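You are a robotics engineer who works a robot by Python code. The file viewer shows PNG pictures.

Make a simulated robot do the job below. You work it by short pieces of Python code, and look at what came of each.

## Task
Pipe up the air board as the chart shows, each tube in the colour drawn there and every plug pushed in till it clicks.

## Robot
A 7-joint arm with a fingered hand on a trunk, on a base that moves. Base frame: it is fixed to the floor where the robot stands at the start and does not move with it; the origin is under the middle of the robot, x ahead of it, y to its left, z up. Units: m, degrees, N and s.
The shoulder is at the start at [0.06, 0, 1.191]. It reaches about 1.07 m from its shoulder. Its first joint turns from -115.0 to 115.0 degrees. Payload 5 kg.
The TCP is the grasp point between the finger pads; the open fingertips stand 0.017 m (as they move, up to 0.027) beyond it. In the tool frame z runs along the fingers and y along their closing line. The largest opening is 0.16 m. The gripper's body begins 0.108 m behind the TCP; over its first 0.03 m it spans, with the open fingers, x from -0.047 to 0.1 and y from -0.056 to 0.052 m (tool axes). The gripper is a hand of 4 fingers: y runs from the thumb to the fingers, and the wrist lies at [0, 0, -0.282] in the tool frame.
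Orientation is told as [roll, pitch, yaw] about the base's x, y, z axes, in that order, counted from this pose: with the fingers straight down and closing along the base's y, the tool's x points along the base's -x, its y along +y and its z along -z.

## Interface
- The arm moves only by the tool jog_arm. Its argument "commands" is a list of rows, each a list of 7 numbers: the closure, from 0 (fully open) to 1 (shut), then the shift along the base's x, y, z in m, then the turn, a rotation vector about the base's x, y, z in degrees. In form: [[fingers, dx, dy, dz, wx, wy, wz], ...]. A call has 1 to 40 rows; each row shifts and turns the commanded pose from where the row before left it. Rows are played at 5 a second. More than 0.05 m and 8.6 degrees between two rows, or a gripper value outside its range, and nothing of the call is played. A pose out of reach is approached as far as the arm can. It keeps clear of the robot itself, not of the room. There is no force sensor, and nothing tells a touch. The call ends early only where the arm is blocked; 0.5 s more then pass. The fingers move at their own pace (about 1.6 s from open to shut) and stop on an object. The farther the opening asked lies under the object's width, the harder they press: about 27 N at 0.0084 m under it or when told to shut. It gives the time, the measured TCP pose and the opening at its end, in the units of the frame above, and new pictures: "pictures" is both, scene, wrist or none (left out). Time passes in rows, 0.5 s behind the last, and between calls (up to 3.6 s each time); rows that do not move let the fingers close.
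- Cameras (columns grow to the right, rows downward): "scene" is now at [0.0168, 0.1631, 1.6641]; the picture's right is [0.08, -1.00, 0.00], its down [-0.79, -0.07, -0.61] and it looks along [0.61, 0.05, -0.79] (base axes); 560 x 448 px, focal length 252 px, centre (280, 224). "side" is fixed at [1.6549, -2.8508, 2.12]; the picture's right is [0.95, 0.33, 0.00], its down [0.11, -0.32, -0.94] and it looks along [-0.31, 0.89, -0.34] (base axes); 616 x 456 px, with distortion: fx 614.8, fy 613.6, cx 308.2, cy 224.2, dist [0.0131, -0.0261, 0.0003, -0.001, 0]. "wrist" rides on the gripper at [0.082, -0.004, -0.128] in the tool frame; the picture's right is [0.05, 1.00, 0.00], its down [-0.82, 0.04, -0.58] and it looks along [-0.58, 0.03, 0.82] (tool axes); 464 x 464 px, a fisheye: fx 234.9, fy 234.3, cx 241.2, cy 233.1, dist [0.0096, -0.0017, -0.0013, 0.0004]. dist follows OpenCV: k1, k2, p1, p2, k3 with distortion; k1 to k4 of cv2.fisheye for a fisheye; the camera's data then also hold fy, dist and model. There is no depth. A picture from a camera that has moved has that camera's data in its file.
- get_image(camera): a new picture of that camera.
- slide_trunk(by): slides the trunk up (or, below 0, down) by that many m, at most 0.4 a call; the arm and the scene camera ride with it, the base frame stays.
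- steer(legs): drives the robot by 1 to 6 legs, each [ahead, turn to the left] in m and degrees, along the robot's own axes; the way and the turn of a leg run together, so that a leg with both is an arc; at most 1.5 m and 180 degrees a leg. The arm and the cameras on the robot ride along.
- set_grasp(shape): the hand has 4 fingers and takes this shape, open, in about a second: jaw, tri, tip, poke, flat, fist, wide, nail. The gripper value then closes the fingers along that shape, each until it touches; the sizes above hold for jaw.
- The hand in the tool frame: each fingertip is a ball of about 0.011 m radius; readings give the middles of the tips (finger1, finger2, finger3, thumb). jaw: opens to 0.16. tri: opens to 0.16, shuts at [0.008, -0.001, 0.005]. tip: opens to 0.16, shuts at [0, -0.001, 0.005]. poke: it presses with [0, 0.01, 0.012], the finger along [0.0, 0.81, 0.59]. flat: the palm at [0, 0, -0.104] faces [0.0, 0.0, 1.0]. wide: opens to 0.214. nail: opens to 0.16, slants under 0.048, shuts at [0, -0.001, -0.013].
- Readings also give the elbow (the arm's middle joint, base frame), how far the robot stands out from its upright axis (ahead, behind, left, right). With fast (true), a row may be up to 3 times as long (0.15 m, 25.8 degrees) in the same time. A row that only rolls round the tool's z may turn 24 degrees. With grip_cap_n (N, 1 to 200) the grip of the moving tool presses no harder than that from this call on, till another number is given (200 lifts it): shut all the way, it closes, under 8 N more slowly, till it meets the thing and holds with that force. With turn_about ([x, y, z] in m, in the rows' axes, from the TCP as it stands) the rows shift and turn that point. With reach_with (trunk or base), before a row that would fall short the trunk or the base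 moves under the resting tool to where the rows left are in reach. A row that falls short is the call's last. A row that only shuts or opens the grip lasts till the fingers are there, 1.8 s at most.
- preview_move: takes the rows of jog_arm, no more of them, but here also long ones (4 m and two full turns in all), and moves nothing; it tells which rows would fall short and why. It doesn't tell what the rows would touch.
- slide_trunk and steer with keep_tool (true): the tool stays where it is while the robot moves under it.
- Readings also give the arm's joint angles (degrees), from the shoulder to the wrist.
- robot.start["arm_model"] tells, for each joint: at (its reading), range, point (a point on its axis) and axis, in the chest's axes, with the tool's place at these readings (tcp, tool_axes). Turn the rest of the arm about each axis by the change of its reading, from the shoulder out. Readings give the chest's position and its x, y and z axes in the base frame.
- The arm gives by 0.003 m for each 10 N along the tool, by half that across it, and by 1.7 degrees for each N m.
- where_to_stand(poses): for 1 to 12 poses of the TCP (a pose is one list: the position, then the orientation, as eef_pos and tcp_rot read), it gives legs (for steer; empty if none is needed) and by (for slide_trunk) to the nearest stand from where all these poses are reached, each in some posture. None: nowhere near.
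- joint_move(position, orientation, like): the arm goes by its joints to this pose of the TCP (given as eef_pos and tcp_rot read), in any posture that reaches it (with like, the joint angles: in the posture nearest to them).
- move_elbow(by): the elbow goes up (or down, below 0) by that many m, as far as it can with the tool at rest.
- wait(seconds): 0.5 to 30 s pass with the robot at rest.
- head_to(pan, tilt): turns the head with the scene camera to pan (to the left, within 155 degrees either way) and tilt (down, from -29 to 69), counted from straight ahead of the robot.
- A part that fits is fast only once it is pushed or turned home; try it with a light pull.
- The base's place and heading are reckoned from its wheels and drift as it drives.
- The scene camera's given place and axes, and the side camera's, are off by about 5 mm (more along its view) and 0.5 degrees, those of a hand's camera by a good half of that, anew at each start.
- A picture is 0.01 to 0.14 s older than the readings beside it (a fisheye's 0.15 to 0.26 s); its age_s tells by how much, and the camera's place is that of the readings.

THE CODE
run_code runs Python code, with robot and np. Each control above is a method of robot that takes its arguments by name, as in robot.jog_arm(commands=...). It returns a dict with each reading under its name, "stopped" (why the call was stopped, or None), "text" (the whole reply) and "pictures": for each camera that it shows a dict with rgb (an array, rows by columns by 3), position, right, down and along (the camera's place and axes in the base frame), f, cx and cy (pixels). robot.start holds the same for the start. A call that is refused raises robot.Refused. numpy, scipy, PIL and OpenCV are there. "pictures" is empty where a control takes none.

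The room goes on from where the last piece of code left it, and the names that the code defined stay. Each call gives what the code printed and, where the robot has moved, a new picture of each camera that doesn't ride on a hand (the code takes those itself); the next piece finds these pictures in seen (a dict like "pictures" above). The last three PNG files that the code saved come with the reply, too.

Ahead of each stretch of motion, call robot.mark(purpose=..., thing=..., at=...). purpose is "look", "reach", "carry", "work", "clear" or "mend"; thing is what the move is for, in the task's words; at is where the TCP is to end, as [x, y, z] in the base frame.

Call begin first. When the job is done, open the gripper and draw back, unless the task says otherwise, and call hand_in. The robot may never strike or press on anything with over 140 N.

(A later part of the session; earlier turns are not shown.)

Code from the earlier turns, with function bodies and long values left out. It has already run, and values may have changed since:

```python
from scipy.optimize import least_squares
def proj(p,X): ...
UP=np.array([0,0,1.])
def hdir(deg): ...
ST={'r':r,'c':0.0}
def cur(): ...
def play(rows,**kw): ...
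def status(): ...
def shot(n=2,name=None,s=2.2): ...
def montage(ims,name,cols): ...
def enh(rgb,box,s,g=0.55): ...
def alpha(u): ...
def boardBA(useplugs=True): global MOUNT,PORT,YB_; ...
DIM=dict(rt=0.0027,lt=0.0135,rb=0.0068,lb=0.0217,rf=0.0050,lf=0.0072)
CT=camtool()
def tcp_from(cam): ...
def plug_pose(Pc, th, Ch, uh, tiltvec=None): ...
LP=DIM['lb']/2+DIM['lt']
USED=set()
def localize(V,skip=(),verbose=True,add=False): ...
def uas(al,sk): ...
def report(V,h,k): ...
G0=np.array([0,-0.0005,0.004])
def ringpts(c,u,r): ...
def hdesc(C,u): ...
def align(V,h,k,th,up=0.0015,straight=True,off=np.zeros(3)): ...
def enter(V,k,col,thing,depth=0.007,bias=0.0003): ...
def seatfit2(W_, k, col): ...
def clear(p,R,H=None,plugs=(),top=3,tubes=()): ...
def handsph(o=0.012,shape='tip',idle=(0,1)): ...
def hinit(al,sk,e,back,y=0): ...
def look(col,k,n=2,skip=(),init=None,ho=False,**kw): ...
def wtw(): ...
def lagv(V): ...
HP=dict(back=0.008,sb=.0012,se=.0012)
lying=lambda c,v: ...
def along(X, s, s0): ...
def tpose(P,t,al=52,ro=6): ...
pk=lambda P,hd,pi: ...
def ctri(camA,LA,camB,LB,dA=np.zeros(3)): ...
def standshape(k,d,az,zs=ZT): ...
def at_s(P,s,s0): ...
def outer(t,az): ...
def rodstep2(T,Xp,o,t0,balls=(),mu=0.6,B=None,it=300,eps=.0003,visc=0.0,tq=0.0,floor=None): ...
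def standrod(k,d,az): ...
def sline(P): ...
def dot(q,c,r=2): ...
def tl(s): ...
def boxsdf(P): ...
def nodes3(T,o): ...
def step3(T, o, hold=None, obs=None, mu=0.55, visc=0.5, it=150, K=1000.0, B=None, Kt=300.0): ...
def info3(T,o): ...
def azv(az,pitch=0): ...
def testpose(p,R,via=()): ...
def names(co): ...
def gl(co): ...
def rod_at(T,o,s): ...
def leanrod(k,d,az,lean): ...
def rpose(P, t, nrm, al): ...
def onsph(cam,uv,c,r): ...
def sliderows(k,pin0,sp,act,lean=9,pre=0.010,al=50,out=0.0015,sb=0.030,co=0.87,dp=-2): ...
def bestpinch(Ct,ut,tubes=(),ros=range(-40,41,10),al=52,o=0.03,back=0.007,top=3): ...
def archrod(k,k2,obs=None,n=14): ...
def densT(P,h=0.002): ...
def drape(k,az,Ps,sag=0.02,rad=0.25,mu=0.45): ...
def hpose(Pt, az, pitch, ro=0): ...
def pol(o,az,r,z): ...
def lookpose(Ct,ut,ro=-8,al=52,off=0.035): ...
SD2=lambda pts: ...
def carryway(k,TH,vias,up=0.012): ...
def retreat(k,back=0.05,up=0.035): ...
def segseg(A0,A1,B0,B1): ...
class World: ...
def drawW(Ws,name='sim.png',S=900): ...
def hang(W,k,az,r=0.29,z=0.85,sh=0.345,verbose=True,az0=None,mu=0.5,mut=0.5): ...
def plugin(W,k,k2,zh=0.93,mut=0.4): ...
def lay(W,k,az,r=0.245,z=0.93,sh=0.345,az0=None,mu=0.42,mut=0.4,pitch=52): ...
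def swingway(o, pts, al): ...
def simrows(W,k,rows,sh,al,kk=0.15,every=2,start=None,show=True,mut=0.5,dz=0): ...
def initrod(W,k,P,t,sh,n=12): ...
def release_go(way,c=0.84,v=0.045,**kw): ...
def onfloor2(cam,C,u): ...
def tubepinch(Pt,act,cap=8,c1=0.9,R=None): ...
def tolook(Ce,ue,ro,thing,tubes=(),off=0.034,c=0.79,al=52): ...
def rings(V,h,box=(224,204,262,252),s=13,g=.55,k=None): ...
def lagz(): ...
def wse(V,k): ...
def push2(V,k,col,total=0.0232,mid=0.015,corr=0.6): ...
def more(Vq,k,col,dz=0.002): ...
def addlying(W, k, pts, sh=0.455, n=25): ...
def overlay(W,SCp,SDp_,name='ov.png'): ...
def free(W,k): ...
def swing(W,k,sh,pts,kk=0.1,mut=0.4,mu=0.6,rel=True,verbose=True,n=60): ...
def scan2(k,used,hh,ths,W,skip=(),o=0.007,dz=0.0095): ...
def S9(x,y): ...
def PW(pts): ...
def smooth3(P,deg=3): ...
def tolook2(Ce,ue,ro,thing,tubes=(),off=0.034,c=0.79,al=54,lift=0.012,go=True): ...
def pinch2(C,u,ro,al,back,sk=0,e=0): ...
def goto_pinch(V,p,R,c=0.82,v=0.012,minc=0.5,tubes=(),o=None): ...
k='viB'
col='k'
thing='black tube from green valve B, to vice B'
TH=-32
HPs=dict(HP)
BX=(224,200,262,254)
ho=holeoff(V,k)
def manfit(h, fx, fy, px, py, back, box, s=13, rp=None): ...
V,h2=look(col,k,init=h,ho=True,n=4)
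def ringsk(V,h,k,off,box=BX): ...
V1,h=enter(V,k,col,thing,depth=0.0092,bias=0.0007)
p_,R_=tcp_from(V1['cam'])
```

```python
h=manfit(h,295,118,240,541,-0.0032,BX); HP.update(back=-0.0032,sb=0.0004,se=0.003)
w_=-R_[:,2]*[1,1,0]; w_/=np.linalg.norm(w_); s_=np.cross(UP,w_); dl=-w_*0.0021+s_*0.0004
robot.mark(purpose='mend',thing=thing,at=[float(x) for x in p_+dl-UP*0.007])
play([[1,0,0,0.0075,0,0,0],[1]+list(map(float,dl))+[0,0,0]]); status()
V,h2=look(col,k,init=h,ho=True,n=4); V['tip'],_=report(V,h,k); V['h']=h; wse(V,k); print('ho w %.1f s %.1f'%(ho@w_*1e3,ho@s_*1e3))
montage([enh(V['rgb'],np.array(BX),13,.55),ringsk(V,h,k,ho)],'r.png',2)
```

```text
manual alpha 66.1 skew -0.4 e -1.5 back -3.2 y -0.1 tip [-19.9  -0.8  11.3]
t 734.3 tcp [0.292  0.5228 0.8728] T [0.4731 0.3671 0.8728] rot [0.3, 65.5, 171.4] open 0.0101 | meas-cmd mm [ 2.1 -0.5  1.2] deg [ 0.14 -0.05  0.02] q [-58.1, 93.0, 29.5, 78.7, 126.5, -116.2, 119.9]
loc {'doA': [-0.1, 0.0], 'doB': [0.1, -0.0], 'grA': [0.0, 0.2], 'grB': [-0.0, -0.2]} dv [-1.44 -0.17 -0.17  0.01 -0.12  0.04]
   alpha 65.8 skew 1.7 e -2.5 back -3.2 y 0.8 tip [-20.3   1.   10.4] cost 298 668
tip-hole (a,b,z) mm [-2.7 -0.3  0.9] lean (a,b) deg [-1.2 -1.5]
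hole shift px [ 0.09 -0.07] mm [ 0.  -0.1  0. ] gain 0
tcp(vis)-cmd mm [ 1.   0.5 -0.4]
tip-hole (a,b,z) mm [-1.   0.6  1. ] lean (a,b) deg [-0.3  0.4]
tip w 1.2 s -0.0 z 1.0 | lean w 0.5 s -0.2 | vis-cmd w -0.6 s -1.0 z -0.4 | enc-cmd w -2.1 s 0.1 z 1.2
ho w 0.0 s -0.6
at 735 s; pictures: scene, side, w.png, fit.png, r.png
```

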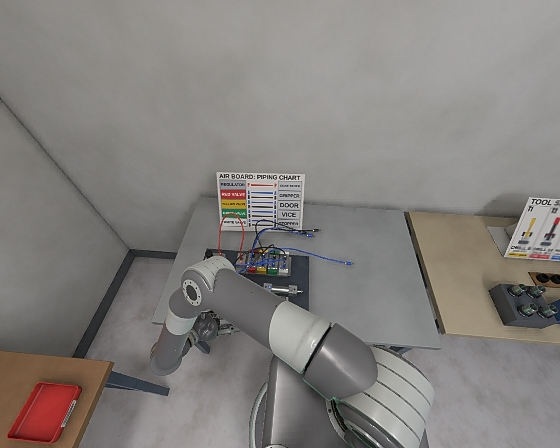

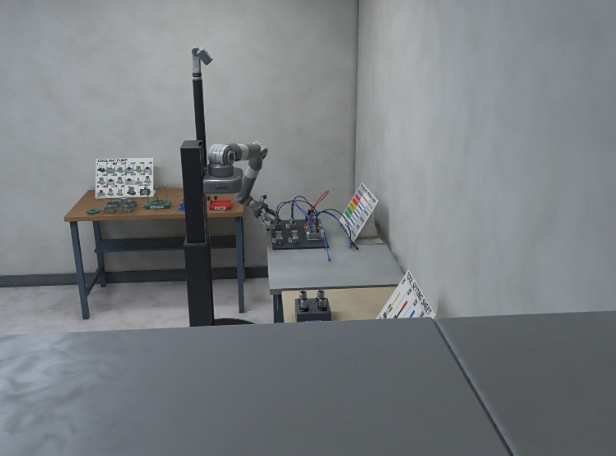

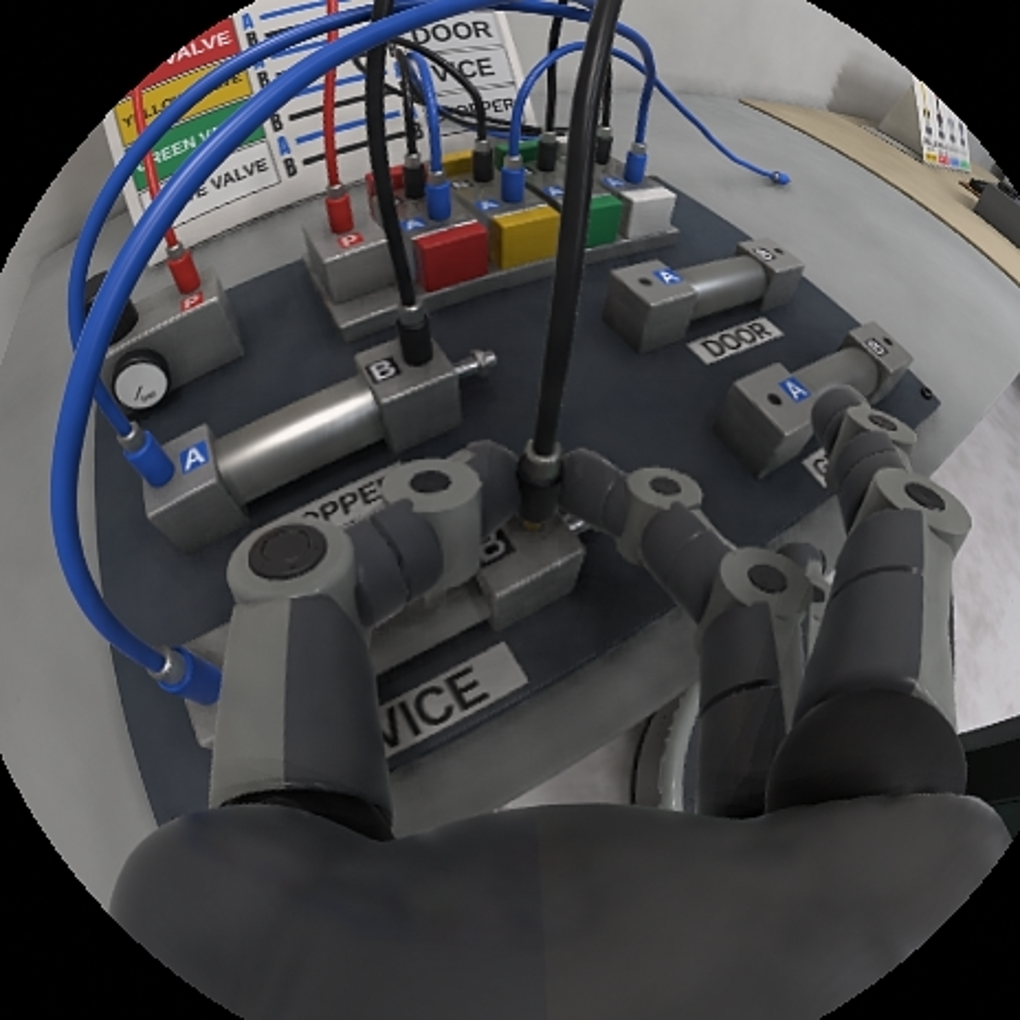

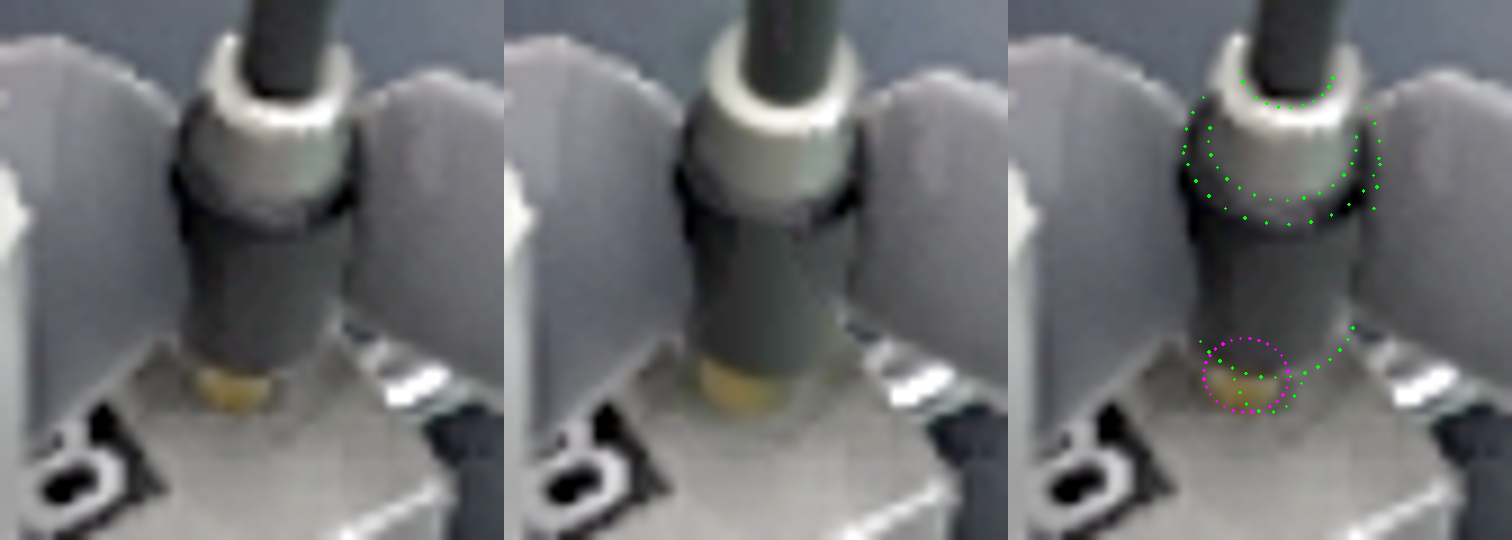

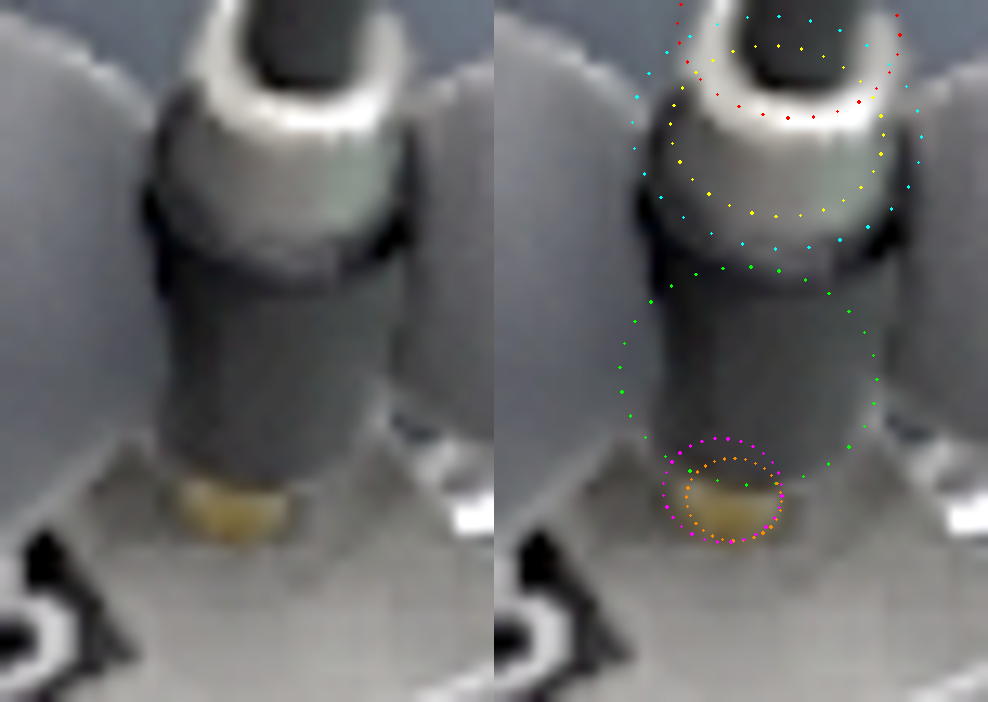

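```python
h=manfit(h,298,136,236,546,-0.002,BX); HP.update(back=-0.002); V['tip'],_=report(V,h,k); V['h']=h; V['off']=ho; wse(V,k); ST['l0']=0.0008
V1,h2=enter(V,k,col,thing,depth=0.0075,bias=0.0); print('lag vis %.1f enc %.1f'%(lagv(V1)*1e3,lagz()),wtw()); V1['tip'],_=report(V1,h,k); V1['h']=h; wse(V1,k); print(clear(*tcp_from(V1['cam']),handsph(0.007),plugs=USED,top=2))
montage([enh(V1['rgb'],np.array(BX),13,.55),ringsk(V1,h,k,ho)],'r.png',2)
```

```text
manual alpha 65.5 skew -0.9 e -1.3 back -2.0 y -0.1 tip [-20.9  -0.9  12.1]
tip-hole (a,b,z) mm [-0.6  0.6 -0.3] lean (a,b) deg [0.4 0.6]
tip w 0.8 s -0.2 z -0.3 | lean w -0.0 s -0.7 | vis-cmd w -0.6 s -1.0 z -0.4 | enc-cmd w -2.1 s 0.1 z 1.2
t 735.9 tcp [0.2933 0.5226 0.8664] T [0.4742 0.3665 0.8664] rot [0.2, 65.6, 171.4] open 0.0101 | meas-cmd mm [ 2.5 -1.   2.1] deg [ 0.17 -0.15  0.11] q [-58.3, 93.9, 29.2, 77.6, 126.1, -115.8, 119.6]
loc {'doA': [-0.1, -0.0], 'doB': [0.0, -0.1], 'grA': [0.0, 0.1], 'grB': [0.1, -0.1]} dv [-1.39 -0.25  0.81 -0.06 -0.16  0.01]
   alpha 65.0 skew 1.4 e -1.4 back -2.0 y 0.8 tip [-20.8   0.9  12.2] cost 420 659
tip-hole (a,b,z) mm [ 0.  -1.8 -5.5] lean (a,b) deg [-0.2 -1.7]
tcp(vis)-cmd mm [ 1.5 -0.1  1.6]
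lag vis 2.0 enc 1.3 [-0.19  0.13  0.11]
tip-hole (a,b,z) mm [ 0.9 -0.1 -5.5] lean (a,b) deg [0.5 0.4]
tip w -0.8 s -0.3 z -5.5 | lean w -0.2 s -0.7 | vis-cmd w -1.4 s -0.7 z 1.6 | enc-cmd w -2.7 s 0.6 z 2.1
[(3.1, 'viBh', 'th0'), (7.1, 'vibar', 'th0')]
at 736 s; pictures: scene, side, w.png, fit.png, r.png
```

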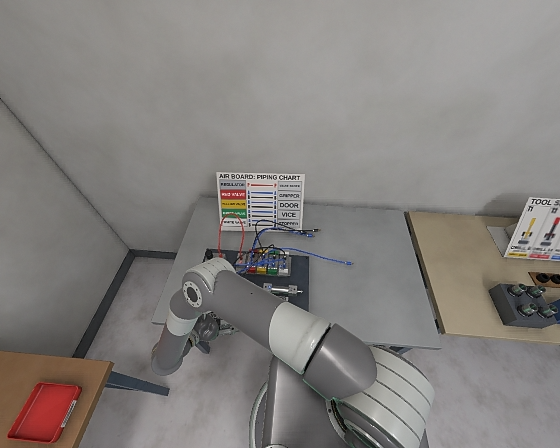

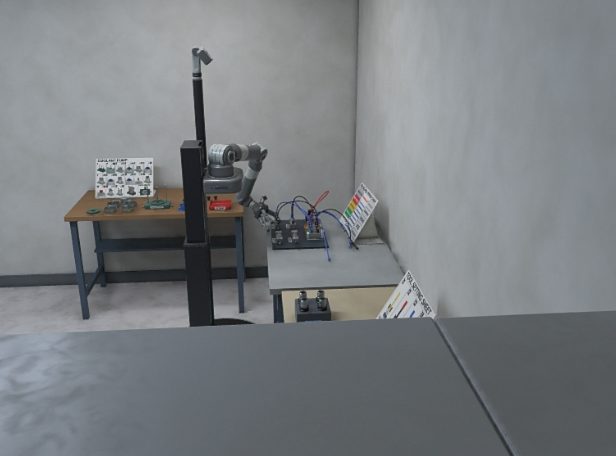

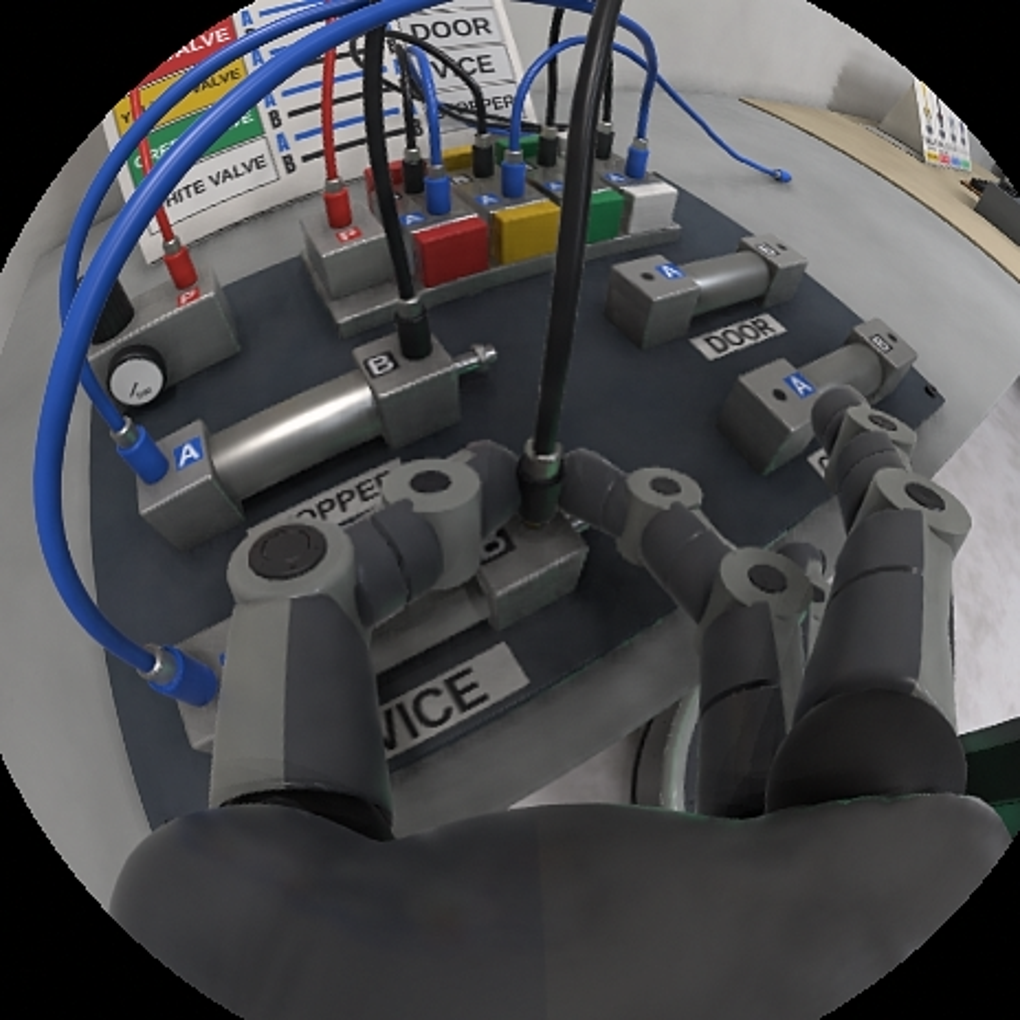

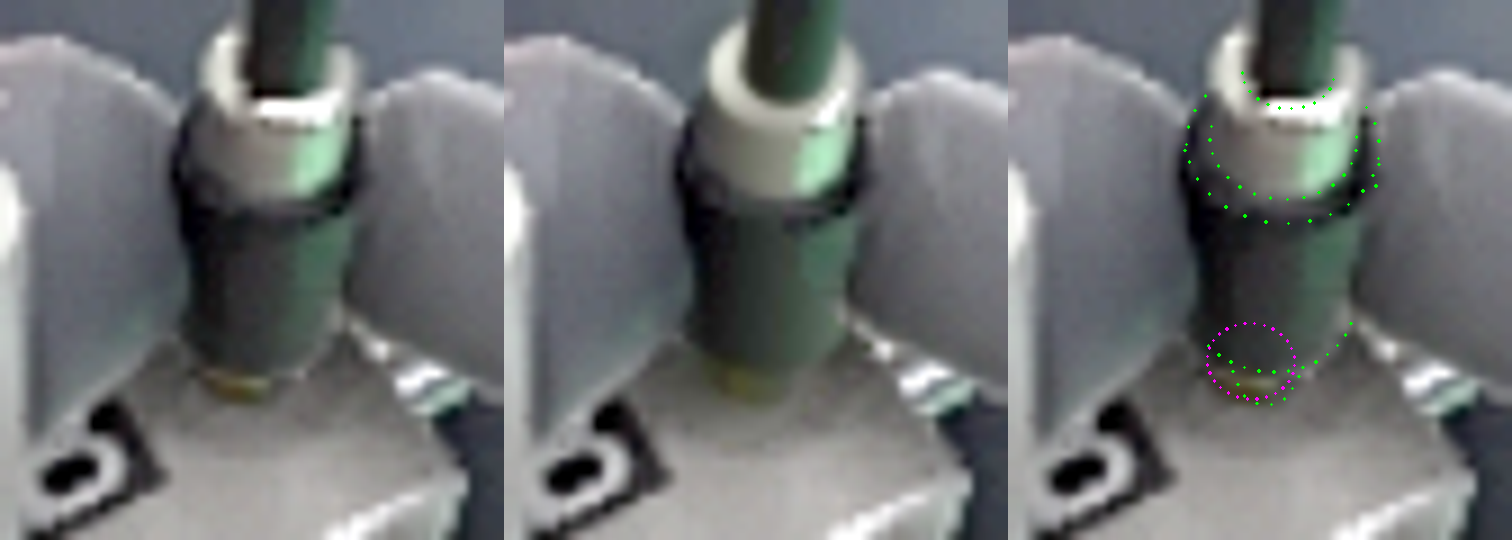

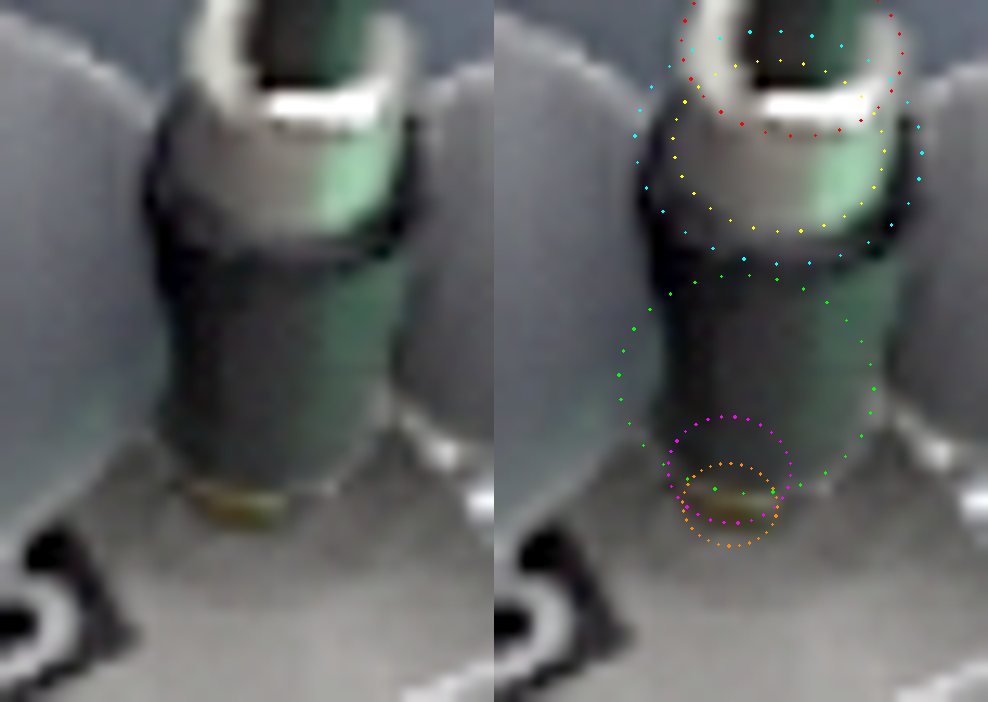

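```python
robot.mark(purpose='work',thing=thing,at=[float(x) for x in tcp_from(V1['cam'])[0]+UP*0.003])
play([[1,0,0,-0.0022,0,0,0]]*2); lg=lagz(); print('lag %.1f z %.4f'%(lg,cur()[0][2]),wtw())
V2=shot(2); localize(V2,skip=(k,),verbose=False); p_,R_=tcp_from(V2['cam']); tip=p_+R_@(h[0]+h[1]*LP); dep=(PORT[k]-tip)[2]; print('depth %.1f'%(dep*1e3),clear(p_,R_,handsph(0.007),plugs=USED,top=1))
play([[1,0,0,lg*1e-3*0.8,0,0,0],[0.86,0,0,0,0,0,0],[0.86,0,0,0.006,0,0,0],[0.86,0,0,0.004,0,0,0]]); status(); robot.get_image(camera='wrist'); V=shot(4,'w.png'); localize(V,skip=(k,))
PORT[k]=PORT[k]+ho; ho=np.zeros(3); f=seatfit2(V,k,col); C,u=f['C'],f['u']
p_,R_=tcp_from(V['cam']); hq=((C-p_)@R_,u@R_); print(hdesc(*hq)); montage([enh(V['rgb'],np.array(BX),13,.55),ringsk(V,hq,k,ho)],'r.png',2)
```

```text
lag 3.0 z 0.8637 [-0.19  0.13  0.11]
depth 8.0 [(0.6, 'viBh', 'th0')]
t 738.5 tcp [0.2927 0.523  0.8727] T [0.4738 0.3671 0.8727] rot [0.2, 65.5, 171.4] open 0.0221 | meas-cmd mm [ 1.9 -0.6  0.4] deg [ 0.18 -0.06  0.11] q [-57.8, 93.1, 29.7, 78.8, 126.3, -116.5, 120.1]
loc {'doA': [-0.0, 0.1], 'doB': [0.2, -0.1], 'grA': [-0.1, 0.4], 'grB': [-0.1, -0.2]} dv [-2.01  0.96 -2.35  0.15  0.    0.01]
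viB gap 10.1 lean [-6.9  4. ] cost 870
alpha 57.4 skew -0.4 e -5.1 back -0.1 y -0.6 tip [-23.1  -1.3  12.7]
at 739 s; pictures: scene, side, w.png, r.png
```

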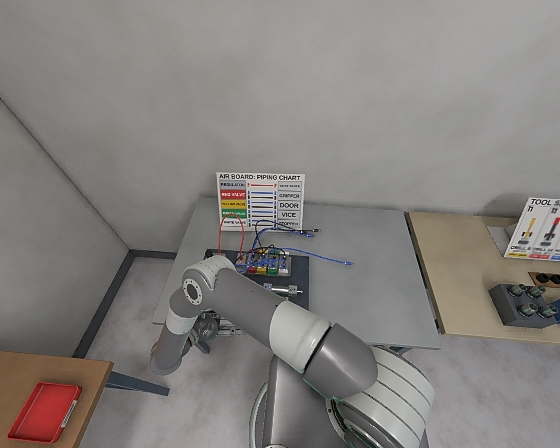

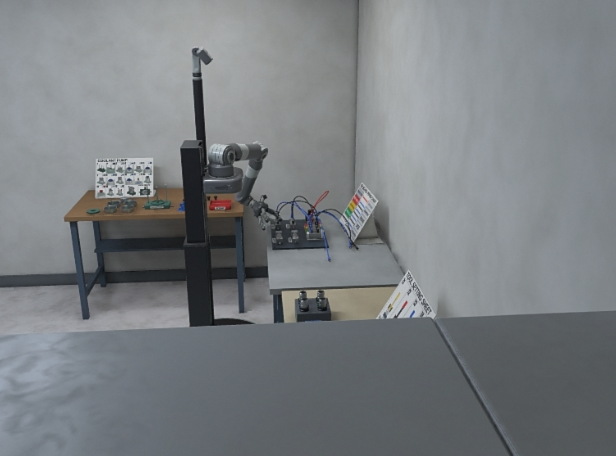

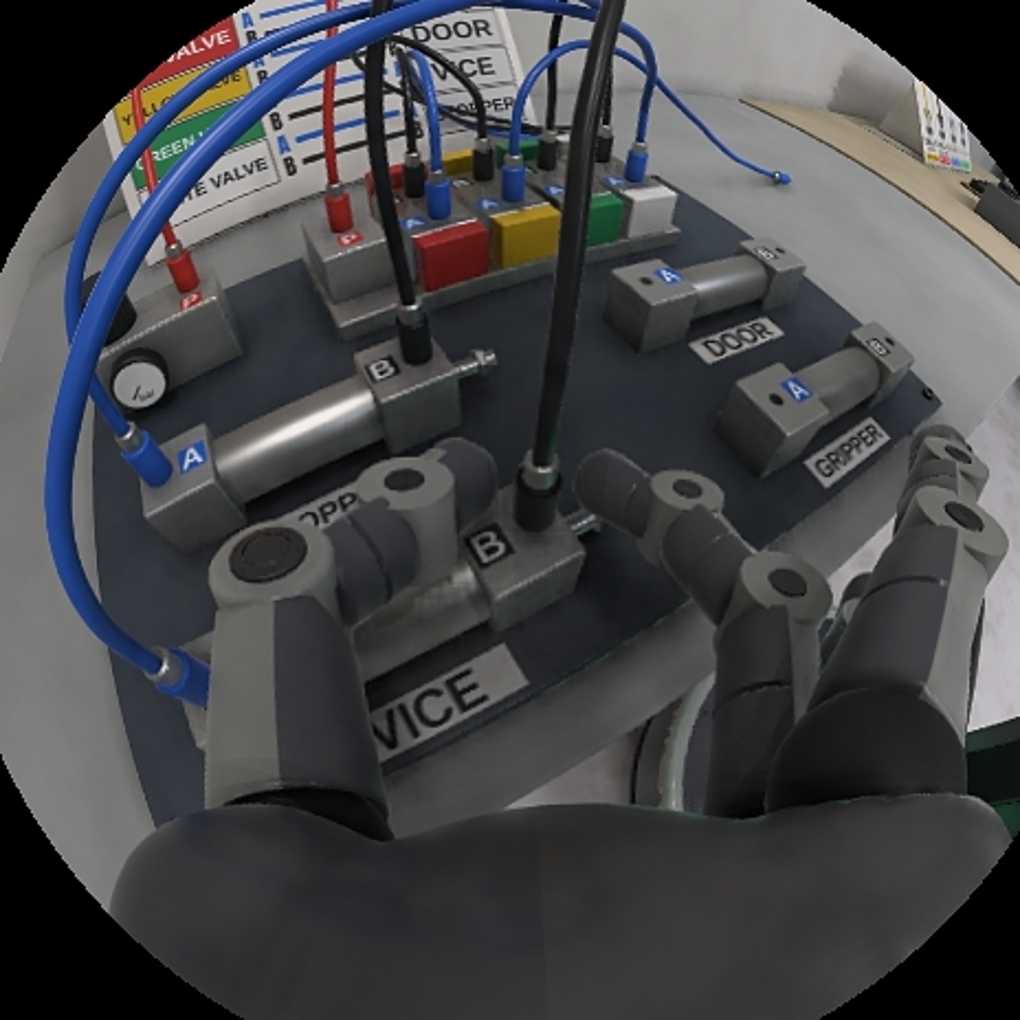

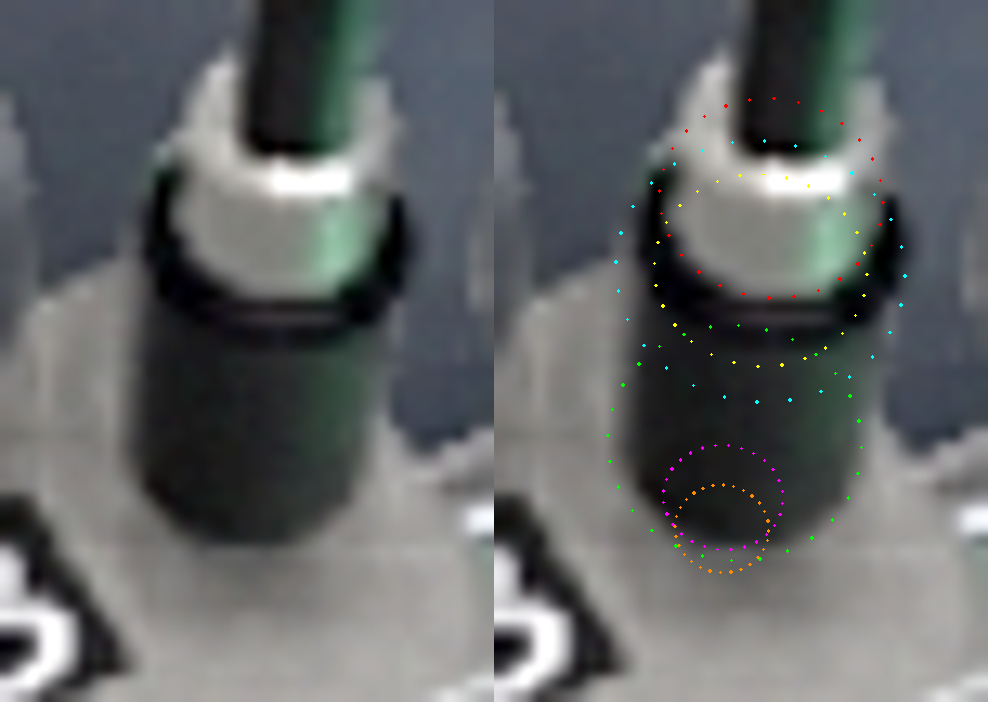

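```python
def standing(V,k,g):
    p_,R_=tcp_from(V['cam']); return ((PORT[k]+UP*(g+DIM['lb']/2)-p_)@R_,-UP@R_)
def marks(h,box=BX,s=13):
    box=np.array(box); C,u=h; A=(proj(CT,ringpts(C-u*(DIM['lb']/2+DIM['lf']),u,DIM['rf']))-box[:2]+.5)*s; B=(proj(CT,ringpts(C+u*DIM['lb']/2,u,DIM['rb']))-box[:2]+.5)*s
    return np.round([A[:,0].mean(),A[:,1].max(),B[:,0].mean(),B[:,1].max()])
for g in (0.003,0.0045,0.006,0.0075): hq=standing(V,k,g); print(g,marks(hq),hdesc(*hq))
print('seen 287 198 245 547')
```

```text
0.003 [263. 257. 232. 579.] alpha 65.4 skew -0.1 e -1.3 back 7.7 y -0.8 tip [-29.7  -1.4  16.1]
0.0045 [265. 240. 233. 566.] alpha 65.4 skew -0.1 e -1.3 back 6.2 y -0.8 tip [-28.3  -1.4  15.5]
0.006 [267. 222. 235. 553.] alpha 65.4 skew -0.1 e -1.3 back 4.7 y -0.8 tip [-27.   -1.4  14.9]
0.0075 [269. 203. 236. 540.] alpha 65.4 skew -0.1 e -1.3 back 3.2 y -0.8 tip [-25.6  -1.4  14.3]
seen 287 198 245 547
at 739 s; pictures: none, as the robot has not moved
```

```python
HP.update(HPs); print(HP)
play([[0.87,0,0,0.0035,0,0,0],[1,0,0,0,0,0,0]],grip_cap_n=200); status(); t=np.array(ST['r']['fingertips']); print('pad distance %.1f'%(np.linalg.norm(t[1]-t[3])*1e3))
V,h=look(col,k,init=hinit(66,-0.3,0,8,-0.5),n=4); wse(V,k); montage([enh(V['rgb'],np.array(BX),13,.55),ringsk(V,h,k,ho)],'r.png',2)
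```

```text
{'back': 0.008, 'sb': 0.0012, 'se': 0.0012}
t 740.4 tcp [0.2949 0.5237 0.8777] T [0.4761 0.3668 0.8777] rot [0.3, 65.6, 171.4] open 0.0094 | meas-cmd mm [4.1 0.1 1.9] deg [ 0.13 -0.15  0.02] q [-57.7, 92.6, 29.6, 79.3, 126.5, -116.5, 120.2]
pad distance 29.5
loc {'doA': [-0.1, 0.0], 'doB': [0.1, -0.1], 'grA': [-0.1, 0.2], 'grB': [0.1, -0.1]} dv [-1.13  1.64 -0.2  -0.03 -0.01  0.08]
   alpha 64.4 skew 0.2 e -1.9 back 8.3 y 1.1 tip [-30.2   0.7  16.4] cost 580 629
tip-hole (a,b,z) mm [ 0.2 -2.3 -5.9] lean (a,b) deg [ 0.8 -0.9]
tcp(vis)-cmd mm [ 2.  -0.4 -0. ]
tip w -1.4 s 1.9 z -5.9 | lean w -1.2 s 0.4 | vis-cmd w -1.9 s -0.8 z -0.0 | enc-cmd w -4.1 s -0.8 z 1.9
at 740 s; pictures: scene, side, w.png, fit.png, r.png
```

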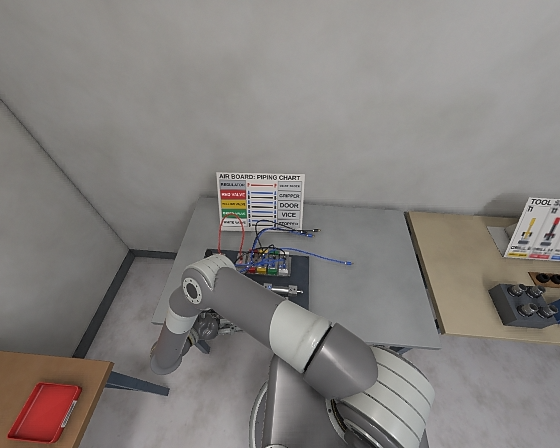

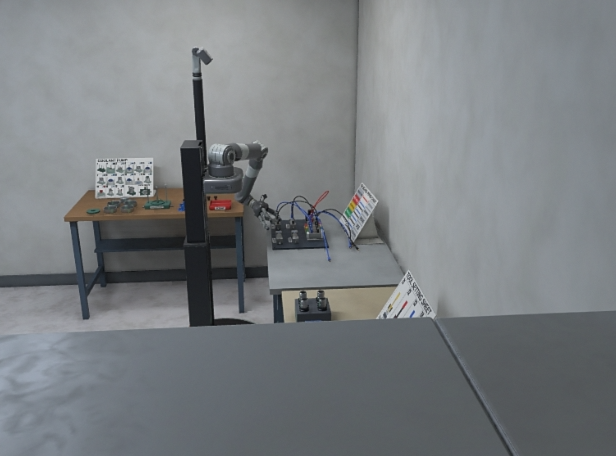

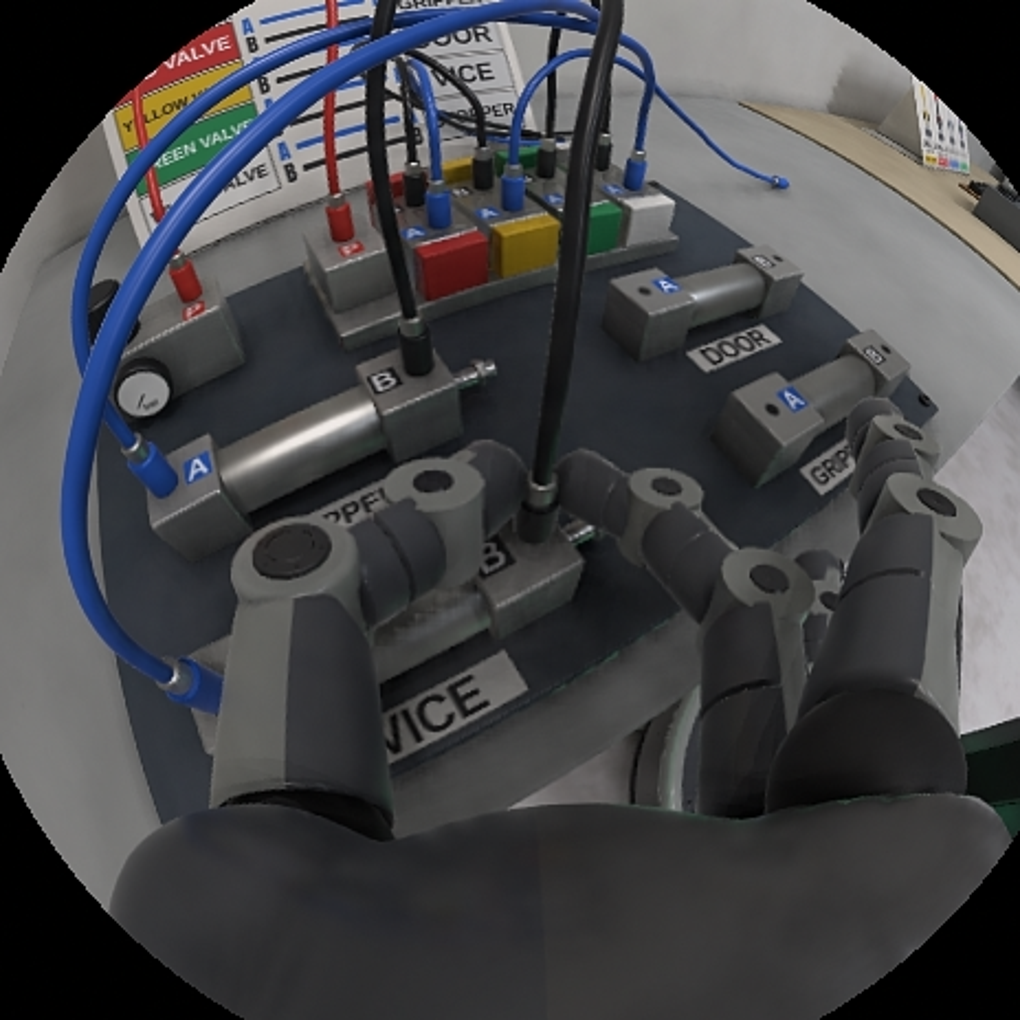

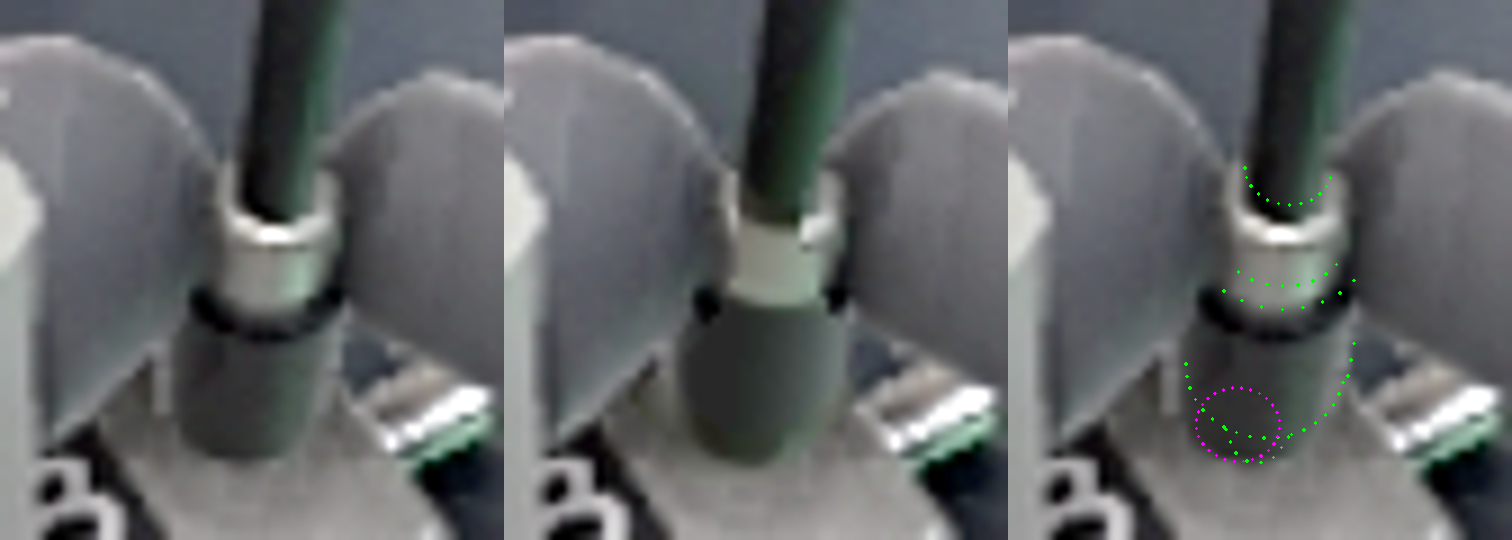

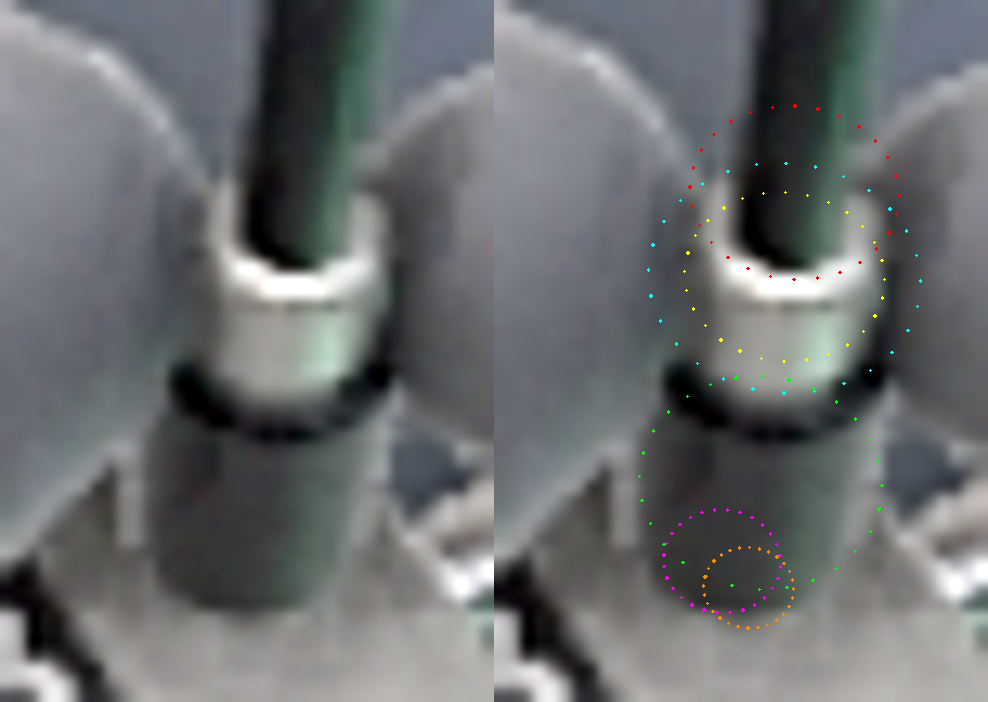

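```python
for g in (0.004,0.0055,0.007): hq=standing(V,k,g); print(g,marks(hq),hdesc(*hq))
for bk in (0.008,0.010,0.012):
    hm=manfit(h,300,308,250,612,bk,BX,rp=DIM['lb']/2); V['tip'],_=report(V,hm,k); V['h']=hm; wse(V,k)
print(np.round(V['tips']*1e3,1)); print(wtw())
```

```text
0.004 [263. 327. 232. 635.] alpha 65.6 skew -0.1 e -2.6 back 11.9 y -0.6 tip [-34.1  -1.2  16.6]
0.0055 [265. 310. 233. 623.] alpha 65.6 skew -0.1 e -2.6 back 10.4 y -0.6 tip [-32.7  -1.2  16. ]
0.007 [266. 293. 234. 610.] alpha 65.6 skew -0.1 e -2.6 back 8.9 y -0.6 tip [-31.4  -1.2  15.4]
manual alpha 64.1 skew -1.6 e -3.5 back 8.0 y 0.7 tip [-30.6  -0.7  15. ]
tip-hole (a,b,z) mm [-0.3 -0.4 -5.7] lean (a,b) deg [2.1 0.4]
tip w 0.0 s 0.5 z -5.7 | lean w -1.6 s -1.4 | vis-cmd w -1.9 s -0.8 z -0.0 | enc-cmd w -4.1 s -0.8 z 1.9
manual alpha 64.6 skew -1.6 e -2.4 back 10.0 y 0.9 tip [-32.1  -0.6  16.6]
tip-hole (a,b,z) mm [ 0.4 -0.9 -7.6] lean (a,b) deg [1.7 0.7]
tip w -0.8 s 0.6 z -7.6 | lean w -1.1 s -1.5 | vis-cmd w -1.9 s -0.8 z -0.0 | enc-cmd w -4.1 s -0.8 z 1.9
manual alpha 65.1 skew -1.7 e -1.3 back 12.0 y 1.1 tip [-33.5  -0.5  18.1]
tip-hole (a,b,z) mm [ 1.1 -1.4 -9.6] lean (a,b) deg [1.3 1. ]
tip w -1.7 s 0.7 z -9.6 | lean w -0.5 s -1.5 | vis-cmd w -1.9 s -0.8 z -0.0 | enc-cmd w -4.1 s -0.8 z 1.9
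[[ 29.4 100.9   2.5]
 [  0.3  14.2   5.2]
 [-29.9 101.1   2.3]
 [ -0.3 -15.2   3. ]]
[-0.15  0.13  0.02]
at 740 s; pictures: none, as the robot has not moved
```

```python
dl=w_*0.0022-UP*0.0015+s_*0.0006
play([[0.89,0,0,0,0,0,0],[0.89]+list(map(float,dl))+[0,0,0],[1,0,0,0,0,0,0]]); status(); t=np.array(ST['r']['fingertips']); print('pad distance %.1f'%(np.linalg.norm(t[1]-t[3])*1e3))
V,h=look(col,k,init=hinit(65,-1,0,8,0.5),n=4); wse(V,k); 
for g in (0.004,0.0055,0.007): hq=standing(V,k,g); print(g,marks(hq),hdesc(*hq))
montage([enh(V['rgb'],np.array(BX),13,.55),ringsk(V,standing(V,k,0.006),k,ho)],'r.png',2)
```

```text
t 742.5 tcp [0.2914 0.5235 0.8753] T [0.4728 0.368  0.8753] rot [0.3, 65.5, 171.4] open 0.0105 | meas-cmd mm [2.9 0.2 1. ] deg [ 0.14 -0.05  0.02] q [-58.1, 92.8, 29.6, 78.9, 126.8, -116.5, 120.2]
pad distance 29.9
loc {'doA': [-0.0, 0.0], 'doB': [0.1, -0.0], 'grA': [-0.0, 0.1], 'grB': [0.0, -0.0]} dv [-1.38 -0.02 -0.4   0.06 -0.11 -0.08]
   alpha 66.6 skew -0.0 e 0.9 back 7.9 y 0.2 tip [-29.3  -0.3  17.6] cost 354 648
tip-hole (a,b,z) mm [-1.2 -0.8 -7.2] lean (a,b) deg [-1.   0.4]
tcp(vis)-cmd mm [ 1.   0.5 -0.2]
tip w 0.6 s 1.3 z -7.2 | lean w 1.0 s 0.2 | vis-cmd w -0.6 s -1.0 z -0.2 | enc-cmd w -2.8 s -0.6 z 1.0
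0.004 [258. 246. 227. 565.] alpha 65.6 skew -0.2 e 0.9 back 10.2 y -1.0 tip [-31.1  -1.6  19.1]
0.0055 [260. 228. 228. 552.] alpha 65.6 skew -0.2 e 0.9 back 8.7 y -1.0 tip [-29.7  -1.6  18.5]
0.007 [261. 211. 229. 539.] alpha 65.6 skew -0.2 e 0.9 back 7.2 y -1.0 tip [-28.4  -1.6  17.9]
at 743 s; pictures: scene, side, w.png, fit.png, r.png
```

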